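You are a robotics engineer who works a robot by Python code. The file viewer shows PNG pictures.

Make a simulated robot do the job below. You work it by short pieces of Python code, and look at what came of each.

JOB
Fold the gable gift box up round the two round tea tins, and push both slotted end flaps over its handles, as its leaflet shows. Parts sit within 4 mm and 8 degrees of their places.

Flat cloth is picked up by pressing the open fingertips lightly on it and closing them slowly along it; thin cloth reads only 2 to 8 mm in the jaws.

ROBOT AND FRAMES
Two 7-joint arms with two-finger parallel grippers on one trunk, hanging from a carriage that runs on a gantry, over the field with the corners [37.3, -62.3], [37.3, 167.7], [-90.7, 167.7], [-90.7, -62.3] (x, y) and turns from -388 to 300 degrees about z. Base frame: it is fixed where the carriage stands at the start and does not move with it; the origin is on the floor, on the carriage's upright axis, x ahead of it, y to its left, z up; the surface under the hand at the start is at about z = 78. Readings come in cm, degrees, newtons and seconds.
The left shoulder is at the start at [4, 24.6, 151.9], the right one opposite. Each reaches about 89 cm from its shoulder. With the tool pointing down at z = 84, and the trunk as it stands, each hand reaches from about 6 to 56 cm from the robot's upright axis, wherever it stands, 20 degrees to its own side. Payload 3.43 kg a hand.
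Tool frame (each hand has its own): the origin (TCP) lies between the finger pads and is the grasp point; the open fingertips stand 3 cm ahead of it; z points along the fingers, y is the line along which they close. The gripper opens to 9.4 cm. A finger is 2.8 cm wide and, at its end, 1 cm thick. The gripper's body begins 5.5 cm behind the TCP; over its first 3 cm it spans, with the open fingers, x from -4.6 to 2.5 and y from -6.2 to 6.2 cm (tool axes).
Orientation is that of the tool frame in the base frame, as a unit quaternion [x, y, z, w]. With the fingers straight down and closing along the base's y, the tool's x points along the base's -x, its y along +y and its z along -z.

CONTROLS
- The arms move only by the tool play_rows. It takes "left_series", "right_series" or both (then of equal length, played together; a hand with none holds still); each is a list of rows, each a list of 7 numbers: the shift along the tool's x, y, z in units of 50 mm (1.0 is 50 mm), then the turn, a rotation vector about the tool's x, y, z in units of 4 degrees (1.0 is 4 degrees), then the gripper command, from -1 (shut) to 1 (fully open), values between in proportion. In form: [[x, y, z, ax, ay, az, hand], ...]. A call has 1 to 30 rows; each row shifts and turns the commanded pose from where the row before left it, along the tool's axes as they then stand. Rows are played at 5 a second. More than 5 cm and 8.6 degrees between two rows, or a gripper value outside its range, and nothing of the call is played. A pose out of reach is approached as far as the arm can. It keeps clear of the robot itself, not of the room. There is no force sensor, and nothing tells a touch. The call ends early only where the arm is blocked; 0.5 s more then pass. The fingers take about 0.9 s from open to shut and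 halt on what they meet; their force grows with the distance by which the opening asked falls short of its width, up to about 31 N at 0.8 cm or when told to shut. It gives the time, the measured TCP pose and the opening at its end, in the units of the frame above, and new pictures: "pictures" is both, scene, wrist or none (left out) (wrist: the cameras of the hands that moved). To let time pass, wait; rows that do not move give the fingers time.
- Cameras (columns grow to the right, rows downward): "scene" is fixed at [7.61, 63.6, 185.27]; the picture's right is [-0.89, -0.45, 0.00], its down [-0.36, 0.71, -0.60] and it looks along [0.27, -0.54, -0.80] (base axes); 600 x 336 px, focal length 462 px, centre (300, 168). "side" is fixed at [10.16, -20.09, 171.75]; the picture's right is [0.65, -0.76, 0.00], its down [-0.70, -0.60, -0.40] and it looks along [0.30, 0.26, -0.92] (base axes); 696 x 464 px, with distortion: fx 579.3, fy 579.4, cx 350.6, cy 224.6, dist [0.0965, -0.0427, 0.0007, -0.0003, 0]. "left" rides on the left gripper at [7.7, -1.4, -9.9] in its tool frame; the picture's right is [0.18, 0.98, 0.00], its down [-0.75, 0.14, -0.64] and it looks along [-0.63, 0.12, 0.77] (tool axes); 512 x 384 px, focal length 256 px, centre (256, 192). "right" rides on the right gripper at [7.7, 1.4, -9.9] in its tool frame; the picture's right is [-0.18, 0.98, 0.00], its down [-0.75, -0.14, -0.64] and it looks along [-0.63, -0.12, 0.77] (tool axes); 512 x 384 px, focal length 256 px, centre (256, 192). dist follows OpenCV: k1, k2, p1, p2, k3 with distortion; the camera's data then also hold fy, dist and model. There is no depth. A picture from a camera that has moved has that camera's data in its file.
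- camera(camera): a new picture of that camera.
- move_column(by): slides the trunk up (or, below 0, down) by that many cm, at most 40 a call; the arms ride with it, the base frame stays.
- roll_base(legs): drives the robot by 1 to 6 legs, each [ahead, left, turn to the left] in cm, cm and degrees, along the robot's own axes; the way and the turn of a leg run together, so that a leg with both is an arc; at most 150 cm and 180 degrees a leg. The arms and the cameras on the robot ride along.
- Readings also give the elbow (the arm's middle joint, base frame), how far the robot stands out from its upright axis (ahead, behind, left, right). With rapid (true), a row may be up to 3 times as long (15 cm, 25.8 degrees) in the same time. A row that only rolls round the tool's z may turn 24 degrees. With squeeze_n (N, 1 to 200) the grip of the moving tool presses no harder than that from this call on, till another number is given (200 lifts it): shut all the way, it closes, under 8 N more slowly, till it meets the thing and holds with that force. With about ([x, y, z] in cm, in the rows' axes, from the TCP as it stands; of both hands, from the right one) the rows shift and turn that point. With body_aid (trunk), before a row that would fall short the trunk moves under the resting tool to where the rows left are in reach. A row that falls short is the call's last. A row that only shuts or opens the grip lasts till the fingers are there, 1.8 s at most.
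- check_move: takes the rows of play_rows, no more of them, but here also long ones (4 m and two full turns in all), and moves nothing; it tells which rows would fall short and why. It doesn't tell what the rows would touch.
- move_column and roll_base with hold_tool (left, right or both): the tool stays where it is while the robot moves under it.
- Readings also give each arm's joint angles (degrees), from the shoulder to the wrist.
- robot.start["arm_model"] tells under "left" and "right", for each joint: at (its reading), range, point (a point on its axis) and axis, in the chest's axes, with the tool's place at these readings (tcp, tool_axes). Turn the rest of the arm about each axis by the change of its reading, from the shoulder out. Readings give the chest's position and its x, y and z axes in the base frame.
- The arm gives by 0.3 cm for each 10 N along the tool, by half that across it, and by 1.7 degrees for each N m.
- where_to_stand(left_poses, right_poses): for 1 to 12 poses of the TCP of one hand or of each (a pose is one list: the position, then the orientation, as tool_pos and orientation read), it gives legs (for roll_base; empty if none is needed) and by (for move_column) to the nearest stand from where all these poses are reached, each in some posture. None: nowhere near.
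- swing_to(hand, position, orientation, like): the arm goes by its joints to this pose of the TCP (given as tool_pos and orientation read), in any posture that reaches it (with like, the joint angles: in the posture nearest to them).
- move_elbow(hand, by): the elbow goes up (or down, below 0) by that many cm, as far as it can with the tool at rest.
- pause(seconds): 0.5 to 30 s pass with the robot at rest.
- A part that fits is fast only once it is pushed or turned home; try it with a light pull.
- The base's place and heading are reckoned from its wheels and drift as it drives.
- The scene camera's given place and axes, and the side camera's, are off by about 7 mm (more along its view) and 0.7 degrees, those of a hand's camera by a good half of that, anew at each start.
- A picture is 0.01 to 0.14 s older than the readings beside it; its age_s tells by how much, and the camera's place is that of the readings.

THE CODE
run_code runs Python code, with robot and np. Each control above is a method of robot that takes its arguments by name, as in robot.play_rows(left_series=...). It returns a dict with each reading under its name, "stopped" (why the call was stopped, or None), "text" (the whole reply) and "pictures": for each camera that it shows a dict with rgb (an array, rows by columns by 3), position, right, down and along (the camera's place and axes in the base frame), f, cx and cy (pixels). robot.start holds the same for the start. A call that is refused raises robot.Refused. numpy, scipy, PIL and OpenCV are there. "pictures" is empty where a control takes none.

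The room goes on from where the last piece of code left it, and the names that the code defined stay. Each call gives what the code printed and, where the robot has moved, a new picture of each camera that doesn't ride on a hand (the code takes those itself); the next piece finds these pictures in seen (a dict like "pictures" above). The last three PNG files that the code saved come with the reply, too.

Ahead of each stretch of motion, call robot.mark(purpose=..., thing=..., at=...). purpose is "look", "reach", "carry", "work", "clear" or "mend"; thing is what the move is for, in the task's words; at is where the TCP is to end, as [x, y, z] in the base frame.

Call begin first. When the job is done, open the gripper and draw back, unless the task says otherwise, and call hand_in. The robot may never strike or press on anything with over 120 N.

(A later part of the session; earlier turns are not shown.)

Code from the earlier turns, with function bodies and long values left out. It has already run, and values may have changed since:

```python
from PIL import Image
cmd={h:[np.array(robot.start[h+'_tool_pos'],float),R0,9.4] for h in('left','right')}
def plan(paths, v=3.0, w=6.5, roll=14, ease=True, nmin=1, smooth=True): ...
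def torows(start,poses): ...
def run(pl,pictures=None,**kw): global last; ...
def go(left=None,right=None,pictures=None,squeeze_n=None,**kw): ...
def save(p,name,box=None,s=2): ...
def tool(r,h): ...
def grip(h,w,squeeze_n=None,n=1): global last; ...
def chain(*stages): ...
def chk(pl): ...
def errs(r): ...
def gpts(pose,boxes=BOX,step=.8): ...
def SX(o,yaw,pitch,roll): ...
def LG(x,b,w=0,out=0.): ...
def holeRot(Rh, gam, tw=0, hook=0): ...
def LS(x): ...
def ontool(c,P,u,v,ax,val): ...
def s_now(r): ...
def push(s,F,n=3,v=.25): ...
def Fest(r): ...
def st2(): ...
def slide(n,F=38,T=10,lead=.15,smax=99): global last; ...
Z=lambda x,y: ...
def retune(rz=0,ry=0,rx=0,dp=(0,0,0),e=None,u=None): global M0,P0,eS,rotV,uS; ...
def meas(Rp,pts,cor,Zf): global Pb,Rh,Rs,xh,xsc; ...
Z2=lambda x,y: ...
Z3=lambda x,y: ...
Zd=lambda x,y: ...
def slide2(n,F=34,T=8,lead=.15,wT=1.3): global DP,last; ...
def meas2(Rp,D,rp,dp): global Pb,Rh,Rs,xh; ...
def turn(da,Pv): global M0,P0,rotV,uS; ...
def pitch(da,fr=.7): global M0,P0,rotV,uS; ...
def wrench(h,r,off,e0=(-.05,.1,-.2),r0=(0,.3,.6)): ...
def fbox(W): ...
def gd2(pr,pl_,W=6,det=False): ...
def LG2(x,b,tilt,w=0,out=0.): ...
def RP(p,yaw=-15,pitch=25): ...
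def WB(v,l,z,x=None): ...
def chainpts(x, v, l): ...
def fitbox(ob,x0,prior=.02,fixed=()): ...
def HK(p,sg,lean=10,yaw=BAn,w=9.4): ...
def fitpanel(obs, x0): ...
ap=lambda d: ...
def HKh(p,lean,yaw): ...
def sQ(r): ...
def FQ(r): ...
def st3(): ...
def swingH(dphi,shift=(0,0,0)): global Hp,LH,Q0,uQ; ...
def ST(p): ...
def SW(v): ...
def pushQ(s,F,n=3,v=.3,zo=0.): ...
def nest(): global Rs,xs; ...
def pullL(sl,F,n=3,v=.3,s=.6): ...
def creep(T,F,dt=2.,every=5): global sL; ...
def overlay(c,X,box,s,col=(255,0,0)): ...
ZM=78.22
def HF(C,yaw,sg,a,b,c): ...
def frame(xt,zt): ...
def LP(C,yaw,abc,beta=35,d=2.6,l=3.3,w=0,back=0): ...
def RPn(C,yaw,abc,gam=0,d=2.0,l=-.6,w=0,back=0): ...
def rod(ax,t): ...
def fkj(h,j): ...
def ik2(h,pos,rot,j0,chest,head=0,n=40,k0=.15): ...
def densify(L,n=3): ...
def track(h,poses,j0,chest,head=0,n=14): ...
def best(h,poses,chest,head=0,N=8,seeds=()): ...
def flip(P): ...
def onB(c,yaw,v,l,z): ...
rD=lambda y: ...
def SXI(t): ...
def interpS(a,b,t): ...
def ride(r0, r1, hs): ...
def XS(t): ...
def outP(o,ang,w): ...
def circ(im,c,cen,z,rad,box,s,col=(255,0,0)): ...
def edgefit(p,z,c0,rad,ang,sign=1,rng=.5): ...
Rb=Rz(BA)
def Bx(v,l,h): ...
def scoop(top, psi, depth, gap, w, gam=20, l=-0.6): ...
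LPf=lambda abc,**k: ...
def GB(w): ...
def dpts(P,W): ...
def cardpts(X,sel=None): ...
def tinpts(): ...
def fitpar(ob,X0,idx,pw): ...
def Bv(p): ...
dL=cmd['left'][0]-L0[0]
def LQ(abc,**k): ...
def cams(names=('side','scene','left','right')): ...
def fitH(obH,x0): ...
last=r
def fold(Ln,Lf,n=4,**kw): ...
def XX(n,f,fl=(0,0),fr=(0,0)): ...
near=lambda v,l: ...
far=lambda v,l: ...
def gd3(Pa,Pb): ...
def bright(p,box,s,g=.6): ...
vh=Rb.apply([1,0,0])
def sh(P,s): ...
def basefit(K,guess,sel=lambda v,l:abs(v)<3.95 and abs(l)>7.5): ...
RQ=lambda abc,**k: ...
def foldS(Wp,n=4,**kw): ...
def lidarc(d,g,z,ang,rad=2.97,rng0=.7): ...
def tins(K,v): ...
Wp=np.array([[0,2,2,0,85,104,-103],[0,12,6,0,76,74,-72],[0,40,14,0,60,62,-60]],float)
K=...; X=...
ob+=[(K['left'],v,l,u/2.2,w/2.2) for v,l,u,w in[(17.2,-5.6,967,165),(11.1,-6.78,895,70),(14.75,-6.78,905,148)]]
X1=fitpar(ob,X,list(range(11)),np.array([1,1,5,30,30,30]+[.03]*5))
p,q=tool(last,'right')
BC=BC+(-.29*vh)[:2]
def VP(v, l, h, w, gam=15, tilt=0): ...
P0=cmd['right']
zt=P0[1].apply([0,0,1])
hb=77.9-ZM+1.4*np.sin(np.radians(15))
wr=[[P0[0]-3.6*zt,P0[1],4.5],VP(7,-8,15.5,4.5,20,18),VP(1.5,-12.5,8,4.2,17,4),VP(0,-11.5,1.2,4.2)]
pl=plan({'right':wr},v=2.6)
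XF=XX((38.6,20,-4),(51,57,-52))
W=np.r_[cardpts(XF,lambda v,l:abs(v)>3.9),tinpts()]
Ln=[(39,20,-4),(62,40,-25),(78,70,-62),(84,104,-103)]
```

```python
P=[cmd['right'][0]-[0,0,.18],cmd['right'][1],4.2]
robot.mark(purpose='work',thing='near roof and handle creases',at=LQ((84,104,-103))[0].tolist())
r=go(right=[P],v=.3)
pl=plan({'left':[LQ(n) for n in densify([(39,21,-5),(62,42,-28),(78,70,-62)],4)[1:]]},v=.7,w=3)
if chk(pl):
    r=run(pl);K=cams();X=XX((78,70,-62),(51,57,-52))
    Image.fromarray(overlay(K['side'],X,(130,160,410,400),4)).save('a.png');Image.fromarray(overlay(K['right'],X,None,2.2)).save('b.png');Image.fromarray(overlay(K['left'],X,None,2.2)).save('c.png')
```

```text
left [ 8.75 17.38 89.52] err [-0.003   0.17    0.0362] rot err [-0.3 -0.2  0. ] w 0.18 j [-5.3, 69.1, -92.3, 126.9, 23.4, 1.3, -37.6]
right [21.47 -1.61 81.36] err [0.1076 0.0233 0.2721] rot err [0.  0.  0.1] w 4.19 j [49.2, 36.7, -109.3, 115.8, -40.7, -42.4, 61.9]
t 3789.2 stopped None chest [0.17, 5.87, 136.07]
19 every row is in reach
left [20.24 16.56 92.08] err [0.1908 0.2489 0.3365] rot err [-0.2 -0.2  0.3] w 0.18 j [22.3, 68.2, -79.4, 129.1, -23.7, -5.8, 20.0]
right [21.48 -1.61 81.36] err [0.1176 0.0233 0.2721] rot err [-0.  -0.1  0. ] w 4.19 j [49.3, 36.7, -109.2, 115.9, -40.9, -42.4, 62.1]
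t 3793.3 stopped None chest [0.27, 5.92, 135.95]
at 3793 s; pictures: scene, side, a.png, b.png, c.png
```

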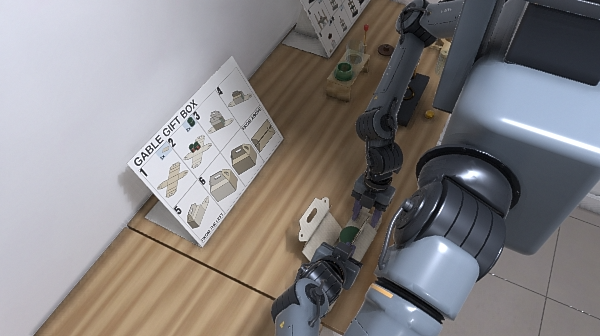

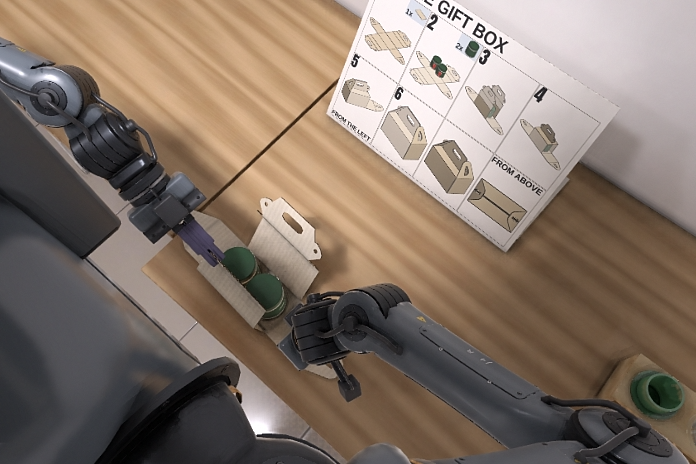

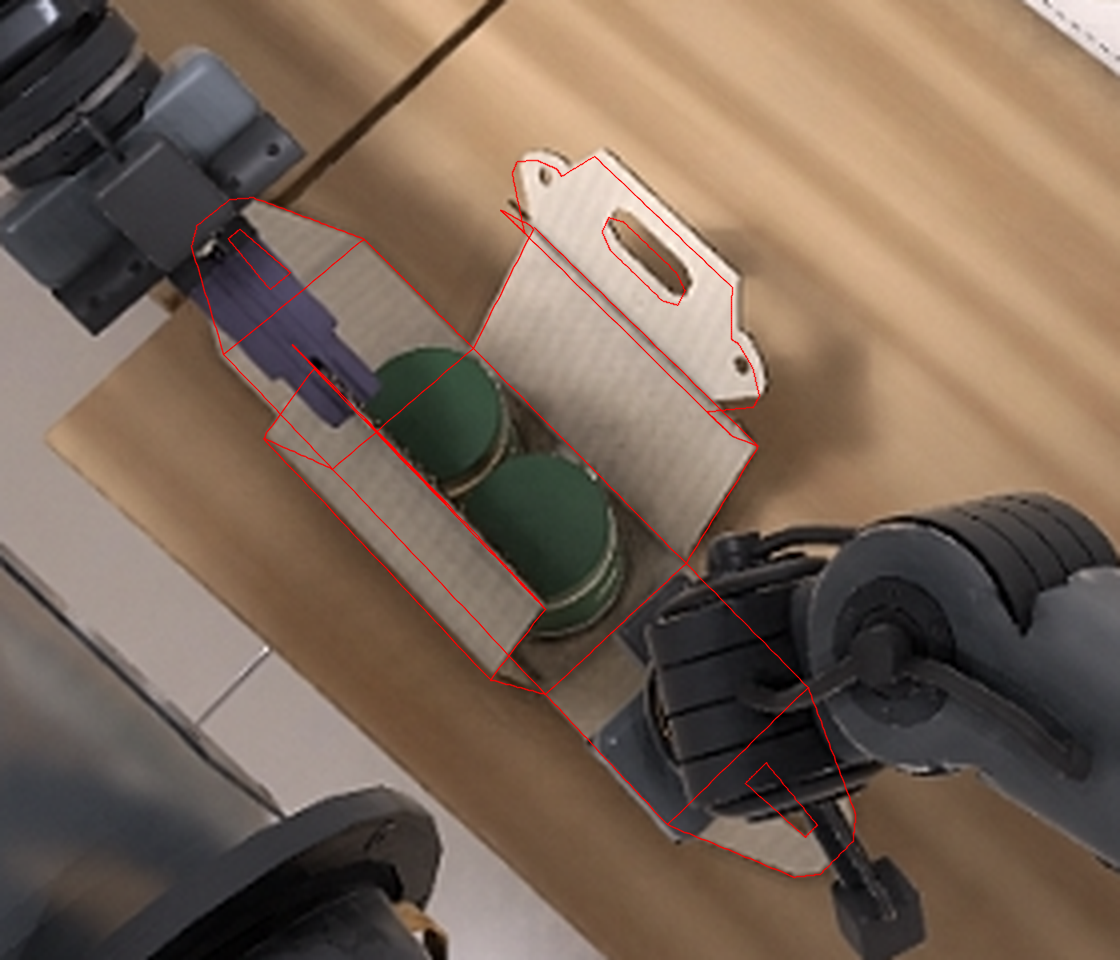

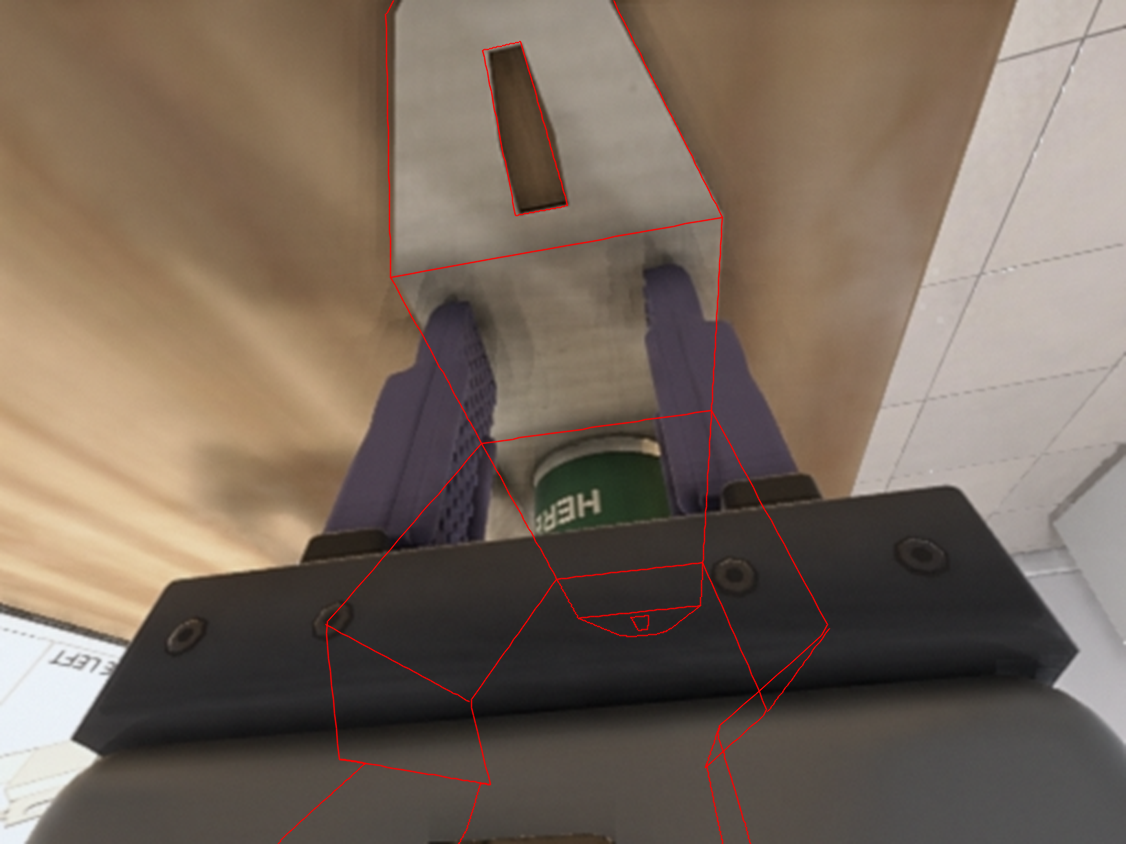

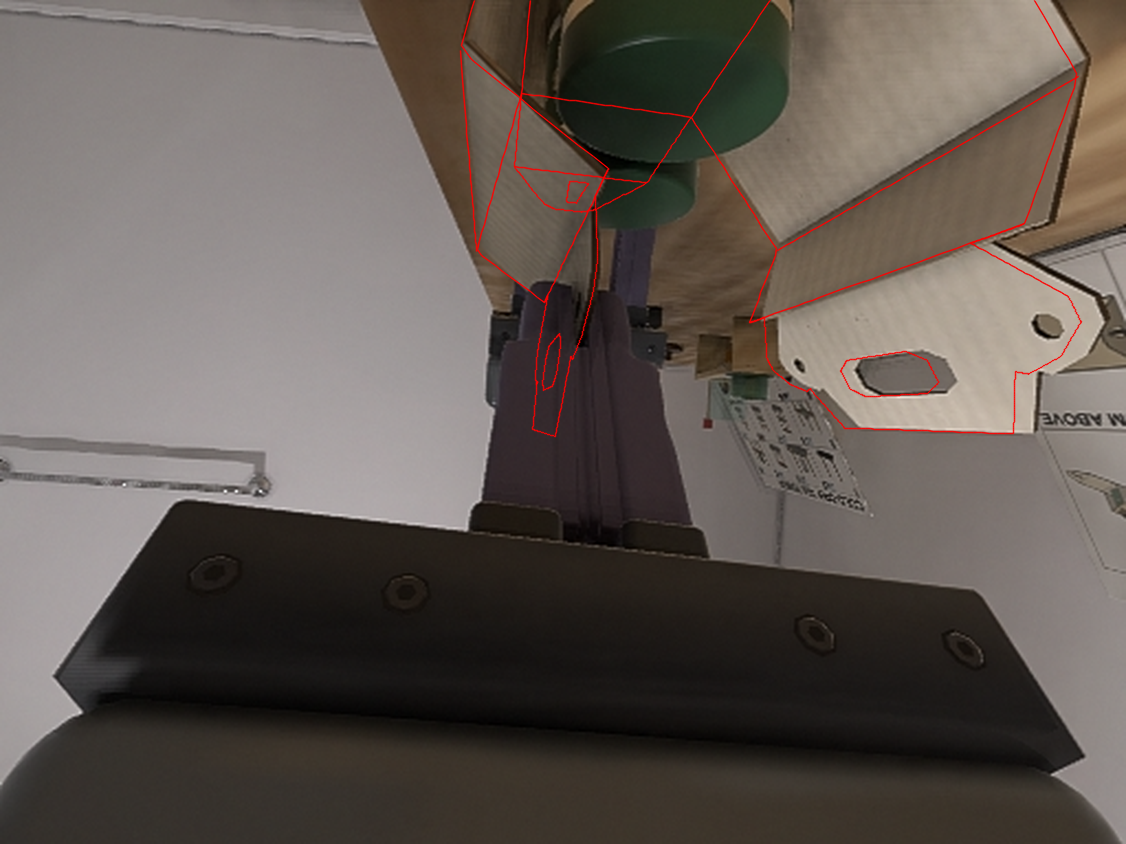

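```python
dL=dL+np.array([-.1,-.1,-.22])
pl=plan({'left':[LQ(n) for n in densify([(78,70,-62),(83,88,-85),(85,104,-103)],3)[1:]]},v=.4,w=2)
r=run(pl);K=cams();X=XX((85,104,-103),(49,56,-52))
Image.fromarray(overlay(K['side'],X,(130,160,410,400),4)).save('a.png');Image.fromarray(overlay(K['left'],X,None,2.2)).save('c.png')
```

```text
left [21.5  16.49 89.31] err [0.1724 0.3886 0.1612] rot err [-0.2 -0.2  0.1] w 0.18 j [22.0, 64.7, -79.5, 123.2, -23.6, -3.8, 18.2]
right [21.48 -1.61 81.36] err [0.1176 0.0233 0.2721] rot err [-0.  -0.1  0. ] w 4.19 j [49.3, 36.7, -109.2, 115.9, -41.0, -42.5, 62.2]
t 3795.6 stopped None chest [0.27, 5.94, 135.95]
at 3796 s; pictures: scene, side, a.png, c.png
```

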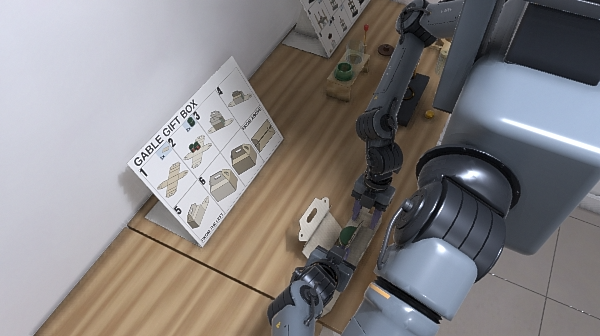

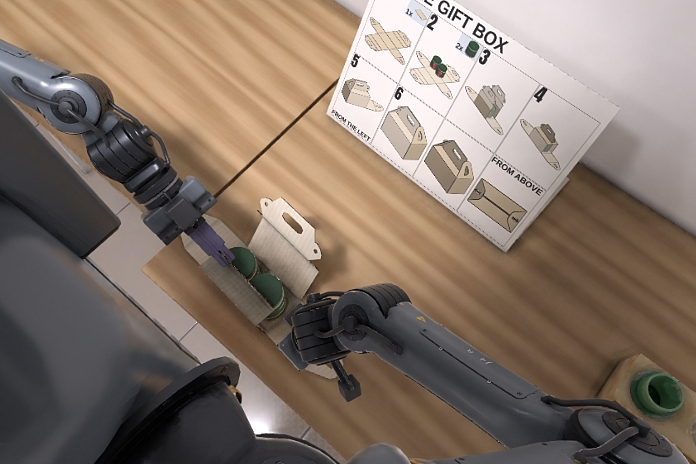

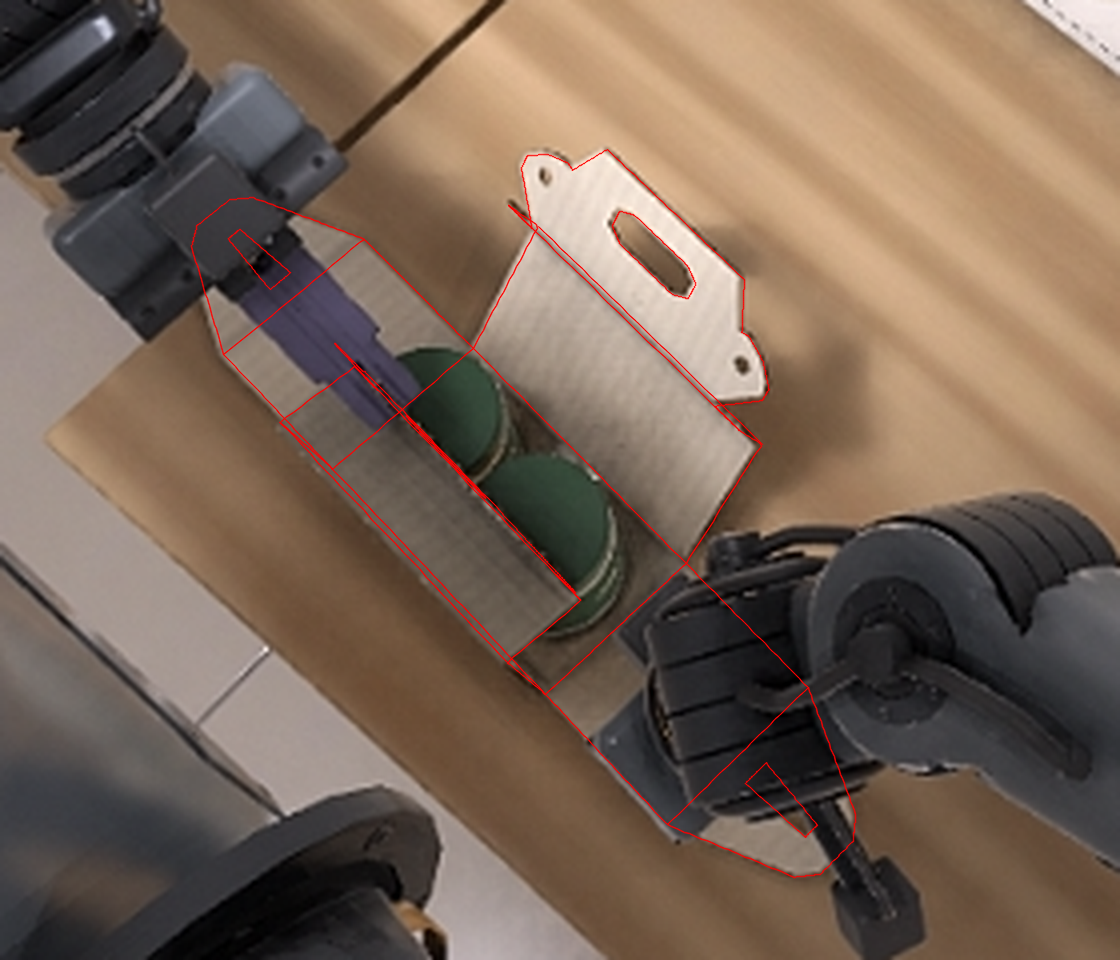

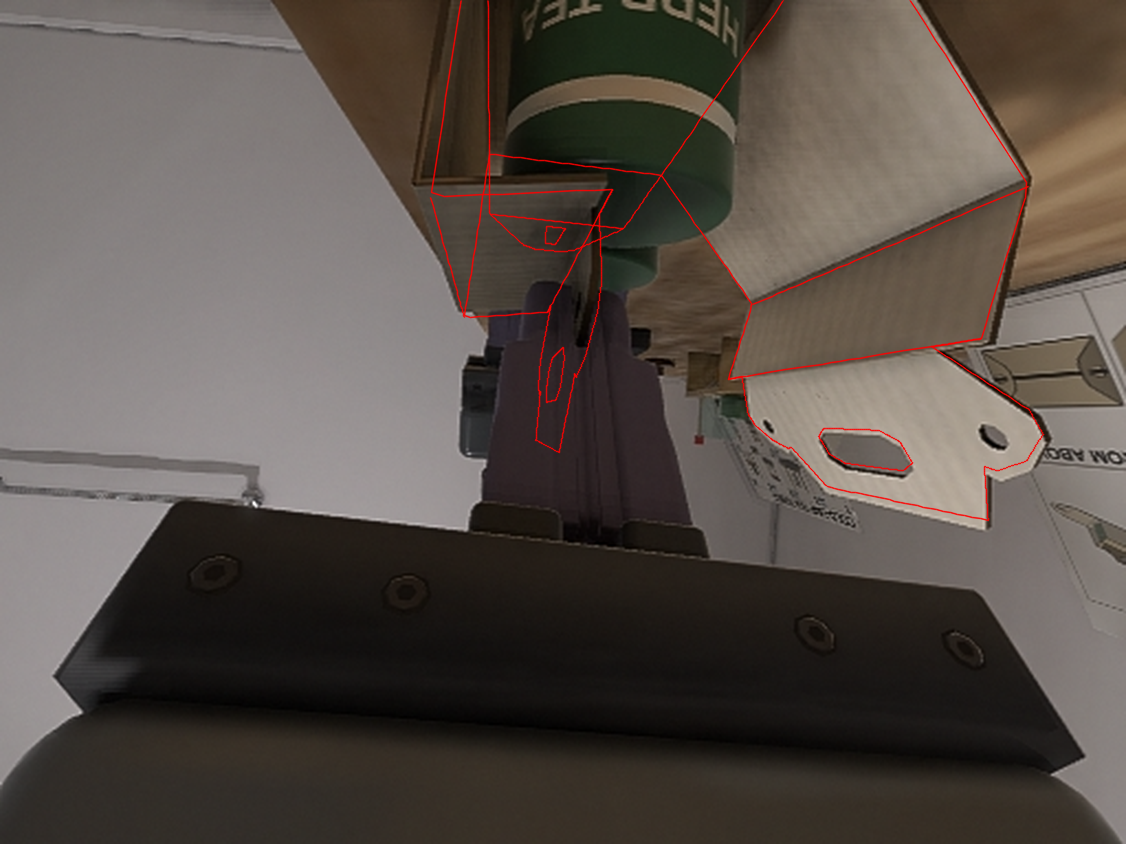

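```python
def FP_(v,h,tilt,w,l=-.7,gam=15):
    # far pad's tip at (v,h)
    a=w/2+.16;return VP(v-a*np.cos(np.radians(tilt)),l,h+a*np.sin(np.radians(tilt)),w,gam,tilt)
nH=(83,86,-82);fR=(49,56,-52)
wr=[VP(0,-12,3,5,15,3),FP_(7.5,8,25,8.5,-12.5),FP_(8.8,9.4,37,9.4,-10),FP_(8.8,9.4,37,9.4,-.7)]
plA=chain(({'left':[LQ(nH)]},dict(v=.5,w=3)),({'right':wr},dict(v=2.2,w=6)))
XH=XX(nH,fR);W=np.r_[cardpts(XH,lambda v,l:abs(v)>3.9),tinpts()]
print([round(float(dpts(P,W)),1) for P in plA['right']],round(gd3(LQ(nH),plA['right'][-1]),1));chk(plA)
SW_=[((49,56,-52),(8.3,9.75,37,9.4)),((60,58,-52),(6.25,10.35,33,9.4)),((70,60,-52),(4.3,10.45,20,8)),((80,63,-52),(2.4,10.3,0,5.5))]
A_=densify([list(f)+list(p) for f,p in SW_],3)
for a in A_:
    P=FP_(*a[3:]);Xa=XX(nH,a[:3]);print(a.round(1),'near',round(dpts(P,cardpts(Xa,near)),1),'far',round(dpts(P,cardpts(Xa,far)),1),'hands',round(gd3(LQ(nH),P),1))
print(robot.check_move(right_series=torows(cmd['right'],plA['right'][::3]+[FP_(*a[3:]) for a in A_]+[VP(0,-.7,8,.7,15),VP(0,-.7,13,0,15)]))['text'])
```

```text
[2.7, 2.7, 2.7, 2.7, 2.7, 3.3, 3.9, 4.3, 4.4, 4.2, 4.3, 3.0, 1.6, 0.8, 0.8, 0.8, 0.7, 0.7] 4.4
18 every row is in reach
[ 49.   56.  -52.    8.3   9.8  37.    9.4] near 2.5 far 0.0 hands 4.6
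[ 52.7  56.7 -52.    7.6  10.   35.7   9.4] near 2.1 far 0.1 hands 4.5
[ 56.3  57.3 -52.    6.9  10.2  34.3   9.4] near 1.9 far 0.1 hands 4.5
[ 60.   58.  -52.    6.2  10.4  33.    9.4] near 2.0 far 0.1 hands 4.5
[ 63.3  58.7 -52.    5.6  10.4  28.7   8.9] near 1.6 far 0.1 hands 4.0
[ 66.7  59.3 -52.    5.   10.4  24.3   8.5] near 1.7 far 0.1 hands 3.4
[ 70.   60.  -52.    4.3  10.4  20.    8. ] near 1.9 far 0.1 hands 2.9
[ 73.3  61.  -52.    3.7  10.4  13.3   7.2] near 1.8 far 0.1 hands 2.1
[ 76.7  62.  -52.    3.   10.4   6.7   6.3] near 1.8 far 0.2 hands 1.8
[ 80.   63.  -52.    2.4  10.3   0.    5.5] near 2.0 far 0.2 hands 1.8
every row is in reach
at 3796 s; pictures: scene, side
```

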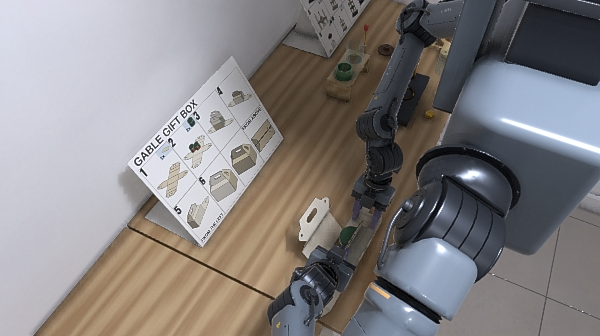

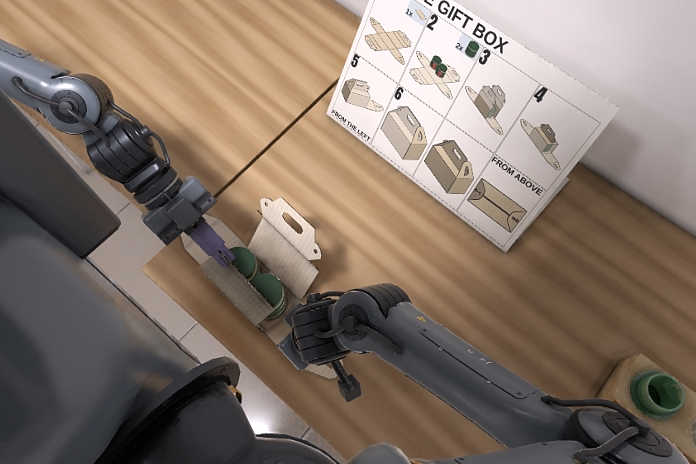

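```python
robot.mark(purpose='reach',thing='both handles',at=plA['right'][-1][0].tolist())
r=run(plA);K=cams();X=XH
Image.fromarray(overlay(K['side'],X,(130,160,410,400),4)).save('a.png');Image.fromarray(overlay(K['right'],X,None,2.2)).save('b.png');Image.fromarray(overlay(K['left'],X,None,2.2)).save('c.png')
SW_=[((83,86,-82),(49,56,-52),(8.3,9.75,37,9.4)),((83,85,-81),(60,58,-52),(6.25,10.35,33,9.4)),((81.5,74,-67),(70,60,-52),(4.3,10.45,20,8.2)),((80,63,-53),(80,63,-52),(2.4,10.3,0,5.2))]
A_=densify([list(n)+list(f)+list(p) for n,f,p in SW_],3)
for a in A_:
    P=FP_(*a[6:]);Xa=XX(a[:3],a[3:6]);print('near',round(dpts(P,cardpts(Xa,near)),1),'hands',round(gd3(LQ(a[:3]),P),1),'L-far',round(dpts(LQ(a[:3]),cardpts(Xa,far)),1))
```

```text
left [21.19 16.28 90.49] err [0.056  0.1632 0.0953] rot err [-0.3 -0.3 -0. ] w 0.18 j [22.6, 65.6, -79.0, 125.4, -25.1, -4.4, 20.5]
right [28.93  8.72 92.9 ] err [0.0693 0.1159 0.0409] rot err [-0.1  0.  -0. ] w 9.38 j [64.5, 16.2, -95.2, 91.4, -70.0, 14.0, 82.2]
t 3799.6 stopped None chest [0.25, 5.93, 135.95]
near 2.5 hands 4.6 L-far 7.4
near 2.1 hands 4.5 L-far 6.8
near 1.8 hands 4.5 L-far 6.2
near 1.9 hands 4.5 L-far 5.6
near 1.4 hands 3.7 L-far 5.3
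near 1.4 hands 3.0 L-far 4.9
near 1.5 hands 2.3 L-far 4.5
near 1.2 hands 1.6 L-far 4.0
near 1.0 hands 1.8 L-far 3.4
near 0.9 hands 2.0 L-far 2.8
at 3800 s; pictures: scene, side, a.png, b.png, c.png
```

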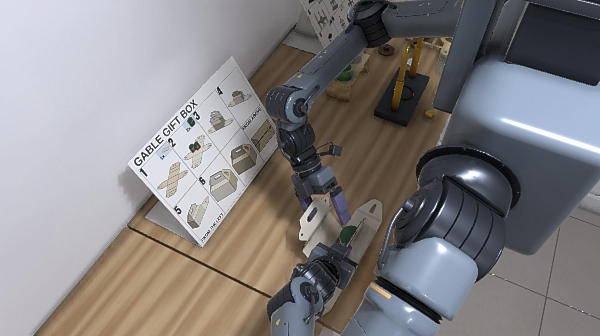

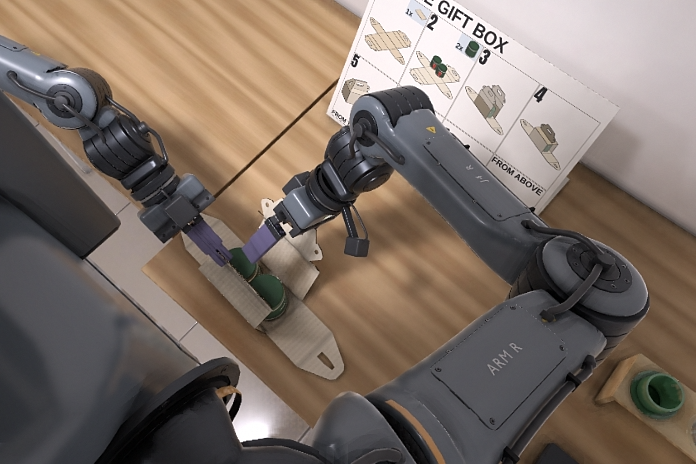

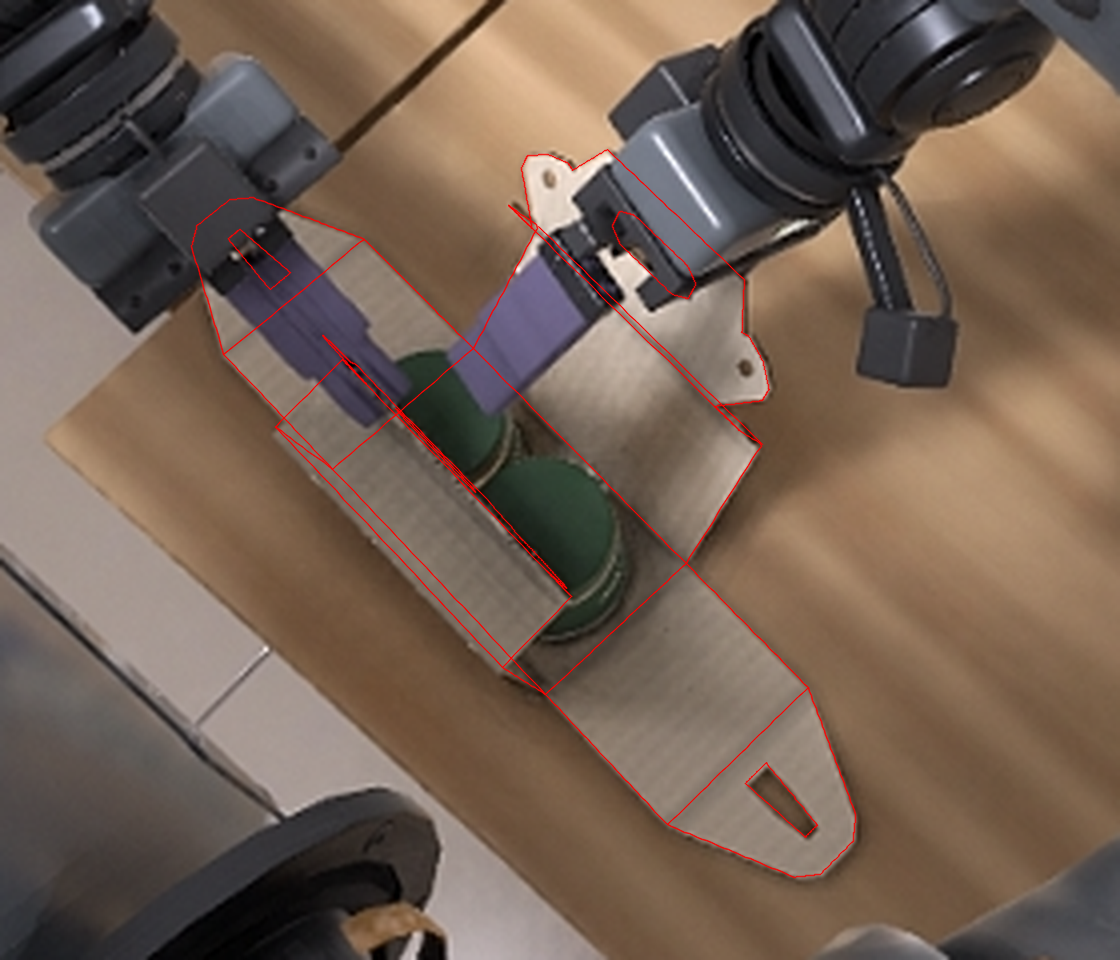

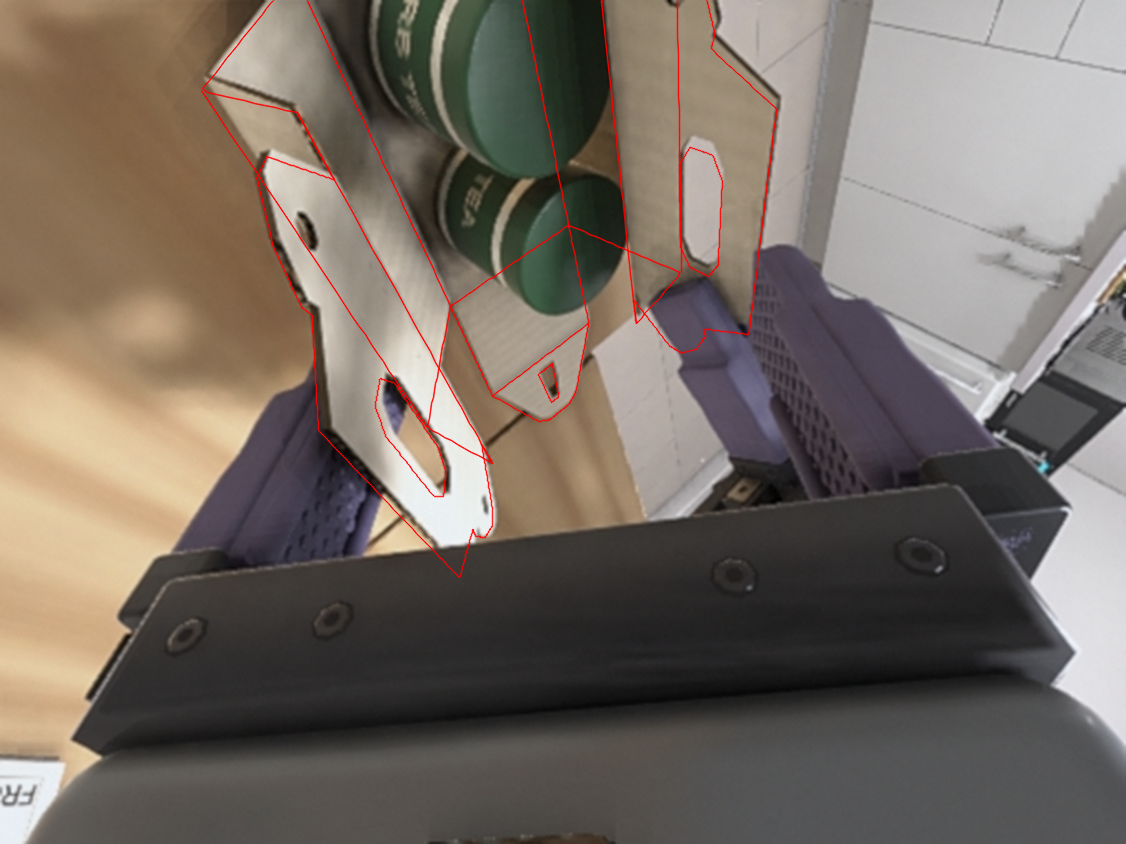

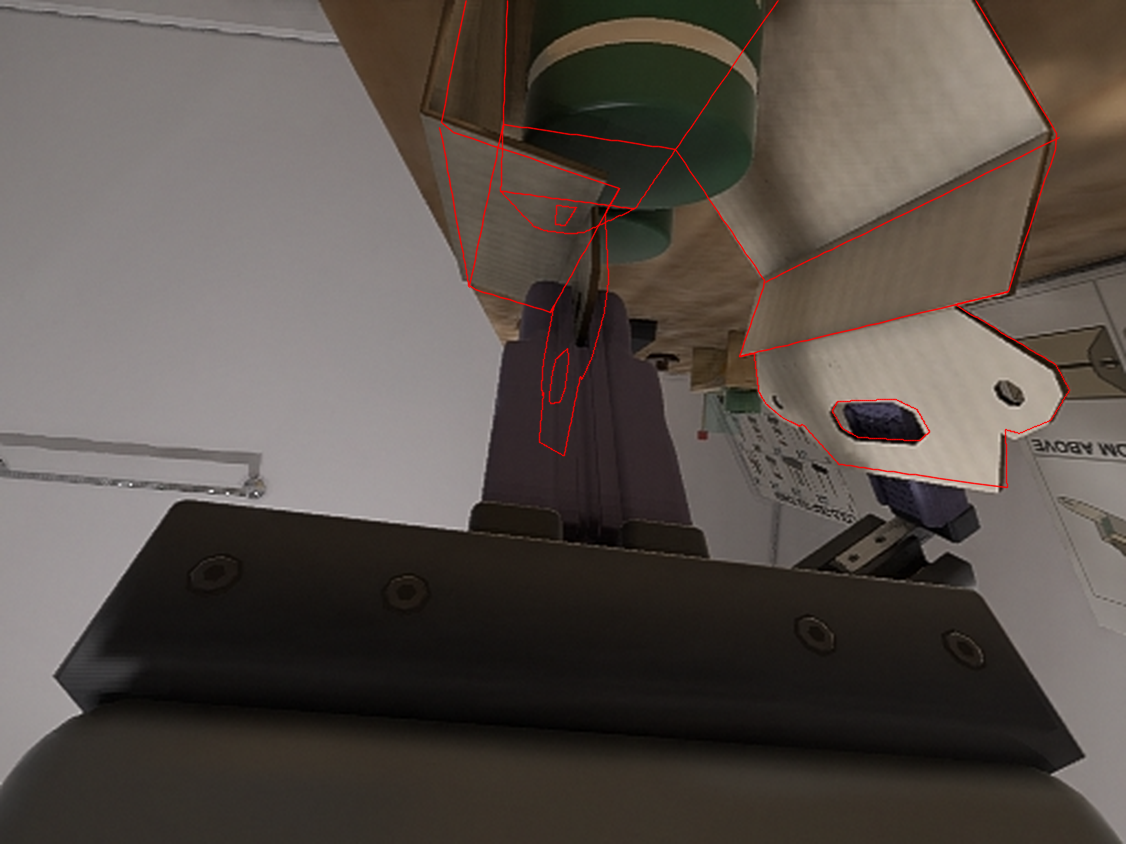

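```python
pl=plan({'left':[LQ(a[:3]) for a in A_],'right':[FP_(*a[6:]) for a in A_]},v=.6,w=2.2)
if chk(pl):
    robot.mark(purpose='work',thing='both handles',at=pl['right'][-1][0].tolist())
    r=run(pl);K=cams();X=XX((80,63,-53),(80,63,-52))
    Image.fromarray(overlay(K['side'],X,(130,160,410,400),4)).save('a.png');Image.fromarray(overlay(K['right'],X,None,2.2)).save('b.png');Image.fromarray(overlay(K['left'],X,None,2.2)).save('c.png')
```

```text
22 every row is in reach
left [20.47 16.36 91.95] err [0.1388 0.1793 0.1049] rot err [-0.2 -0.4 -0.1] w 0.18 j [23.6, 66.9, -78.3, 128.0, -27.9, -4.2, 24.7]
right [22.03  9.1  91.41] err [ 0.1697 -0.0612 -0.0078] rot err [ 0.2 -0.1 -0.1] w 5.27 j [63.0, 13.7, -105.3, 119.8, -66.9, -38.1, 102.0]
t 3805.0 stopped None chest [0.14, 5.86, 135.75]
at 3805 s; pictures: scene, side, a.png, b.png, c.png
```

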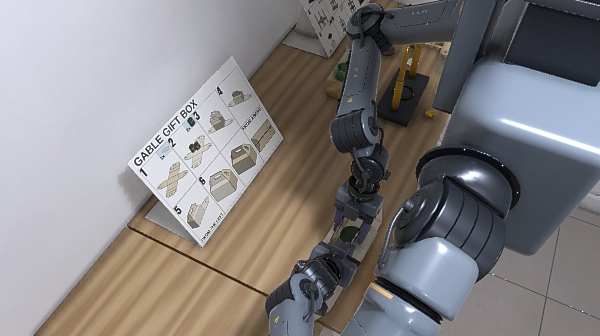

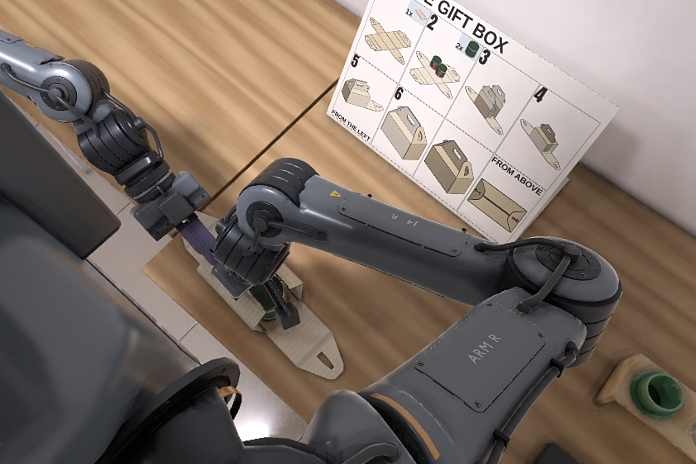

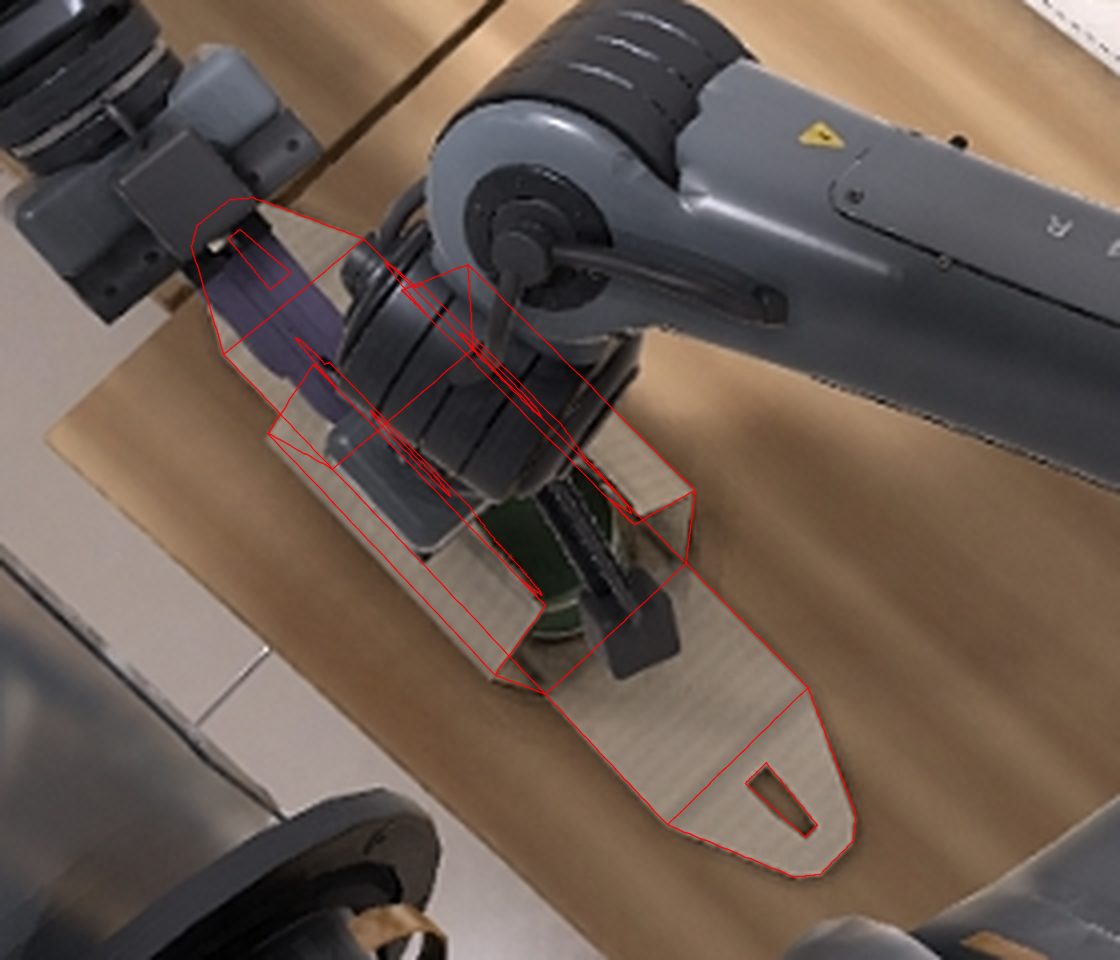

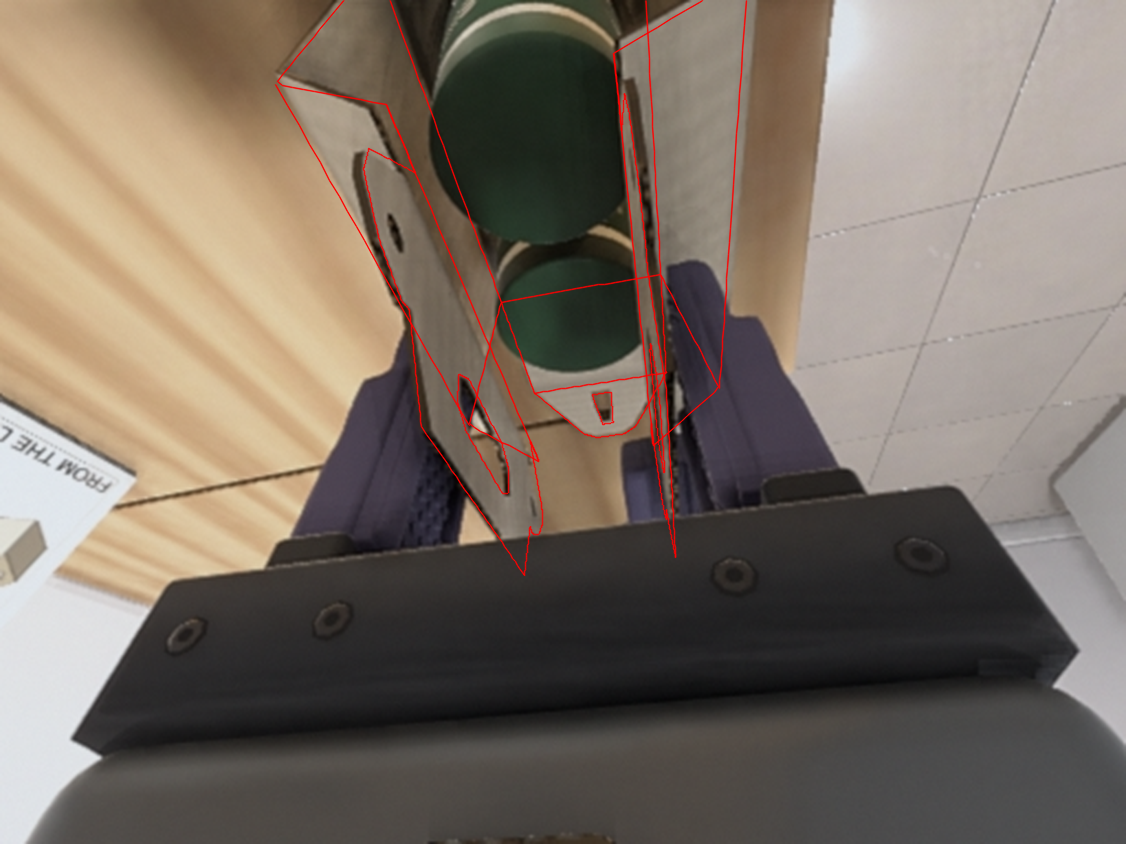

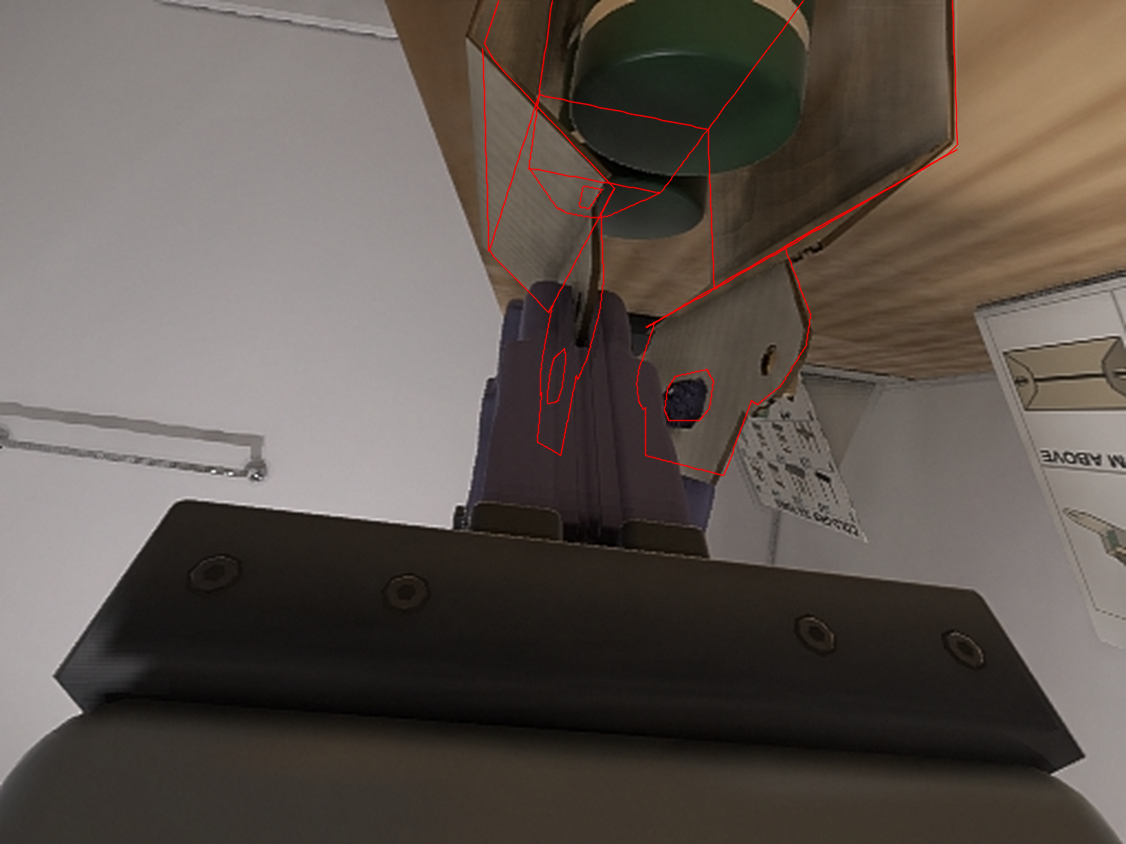

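```python
lh=Rb.apply([0,1,0]);ez=np.array([0,0,1.])
def LF(l,h,beta=45,w=1.,v=0,sg=1):
    # fingertips' upper corner at (v,l,h); the tool points at the box from the side sg, camera below
    s,c=np.sin(np.radians(beta)),np.cos(np.radians(beta));zt=-c*sg*lh-s*ez;xt=s*sg*lh-c*ez
    return [Bx(v,sg*l,h)+1.4*xt-3*zt,frame(xt,zt),w]
def cL(P): return [P[0]-[.1,.17,.08],P[1],P[2]]
def cR_(P): return [P[0]-[.12,0,0],P[1],P[2]]
robot.mark(purpose='clear',thing='near handle',at=LF(21.5,2.6)[0].tolist())
r=go(left=[[cmd['left'][0],cmd['left'][1],1.5]],right=[cR_(VP(0,-.7,10.2,4.6))],nmin=4)
P0=cmd['left'];zt=P0[1].apply([0,0,1])
wl=[[P0[0]-6*zt,P0[1],1.5],cL(LF(15,15,42,1.2,-1)),cL(LF(21,8,45,1)),cL(LF(21.5,2.6,45,1))]
pl=plan({'left':wl},v=2.2);W=cardpts(X)
print([round(float(dpts(P,W)),1) for P in pl['left']],gpts(pl['left'][-1],GB(1))[:,2].min())
if chk(pl):
    r=run(pl)
    robot.mark(purpose='work',thing='both handles',at=VP(0,-.7,9.4,.8)[0].tolist())
    r=go(right=[cR_(VP(0,-.7,9.9,2.4)),cR_(VP(0,-.7,9.45,.8))],nmin=12,ease=False)
    K=cams();X=XX((90.5,66,-66.5),(90.5,66,-66.5))
    Image.fromarray(overlay(K['side'],X,(130,160,410,400),4)).save('a.png');Image.fromarray(overlay(K['right'],X,None,2.2)).save('b.png');Image.fromarray(overlay(K['left'],X,None,2.2)).save('c.png')
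```

```text
left [20.46 16.44 92.01] err [0.1288 0.2593 0.1649] rot err [-0.2 -0.3 -0.1] w 1.81 j [23.7, 66.7, -78.2, 127.9, -28.2, -4.3, 24.8]
right [22.16  9.1  91.27] err [ 0.0608 -0.0326 -0.0478] rot err [ 0.2 -0.1 -0.1] w 4.61 j [63.0, 13.8, -105.3, 119.5, -66.7, -38.0, 101.5]
t 3811.7 stopped None chest [0.14, 5.85, 135.75]
[0.6, 1.0, 2.6, 4.0, 5.4, 6.7, 8.1, 9.5, 10.7, 9.0, 7.5, 6.0, 4.6, 3.5, 2.9] 78.76010101267767
15 every row is in reach
left [24.47 34.95 81.93] err [ 0.2813 -0.0181  0.0586] rot err [-0.5 -0.  -0.3] w 1.07 j [24.3, 72.7, -80.4, 99.9, -30.1, 21.3, 8.7]
right [22.2   9.11 91.22] err [ 0.1008 -0.0226 -0.0978] rot err [ 0.2 -0.1 -0.1] w 4.61 j [62.8, 13.9, -105.4, 119.2, -66.3, -38.1, 101.0]
t 3815.3 stopped None chest [0.25, 5.98, 135.88]
left [24.48 34.97 81.95] err [0.2913 0.0019 0.0786] rot err [-0.5 -0.  -0.3] w 1.07 j [24.3, 72.8, -80.4, 99.9, -30.1, 21.3, 8.7]
right [22.23  9.16 90.53] err [ 0.1308  0.0274 -0.0378] rot err [ 0.2 -0.1  0. ] w 0.83 j [62.0, 14.2, -105.9, 118.2, -65.0, -38.5, 99.1]
t 3820.3 stopped None chest [0.26, 5.98, 135.88]
at 3820 s; pictures: scene, side, a.png, b.png, c.png
```

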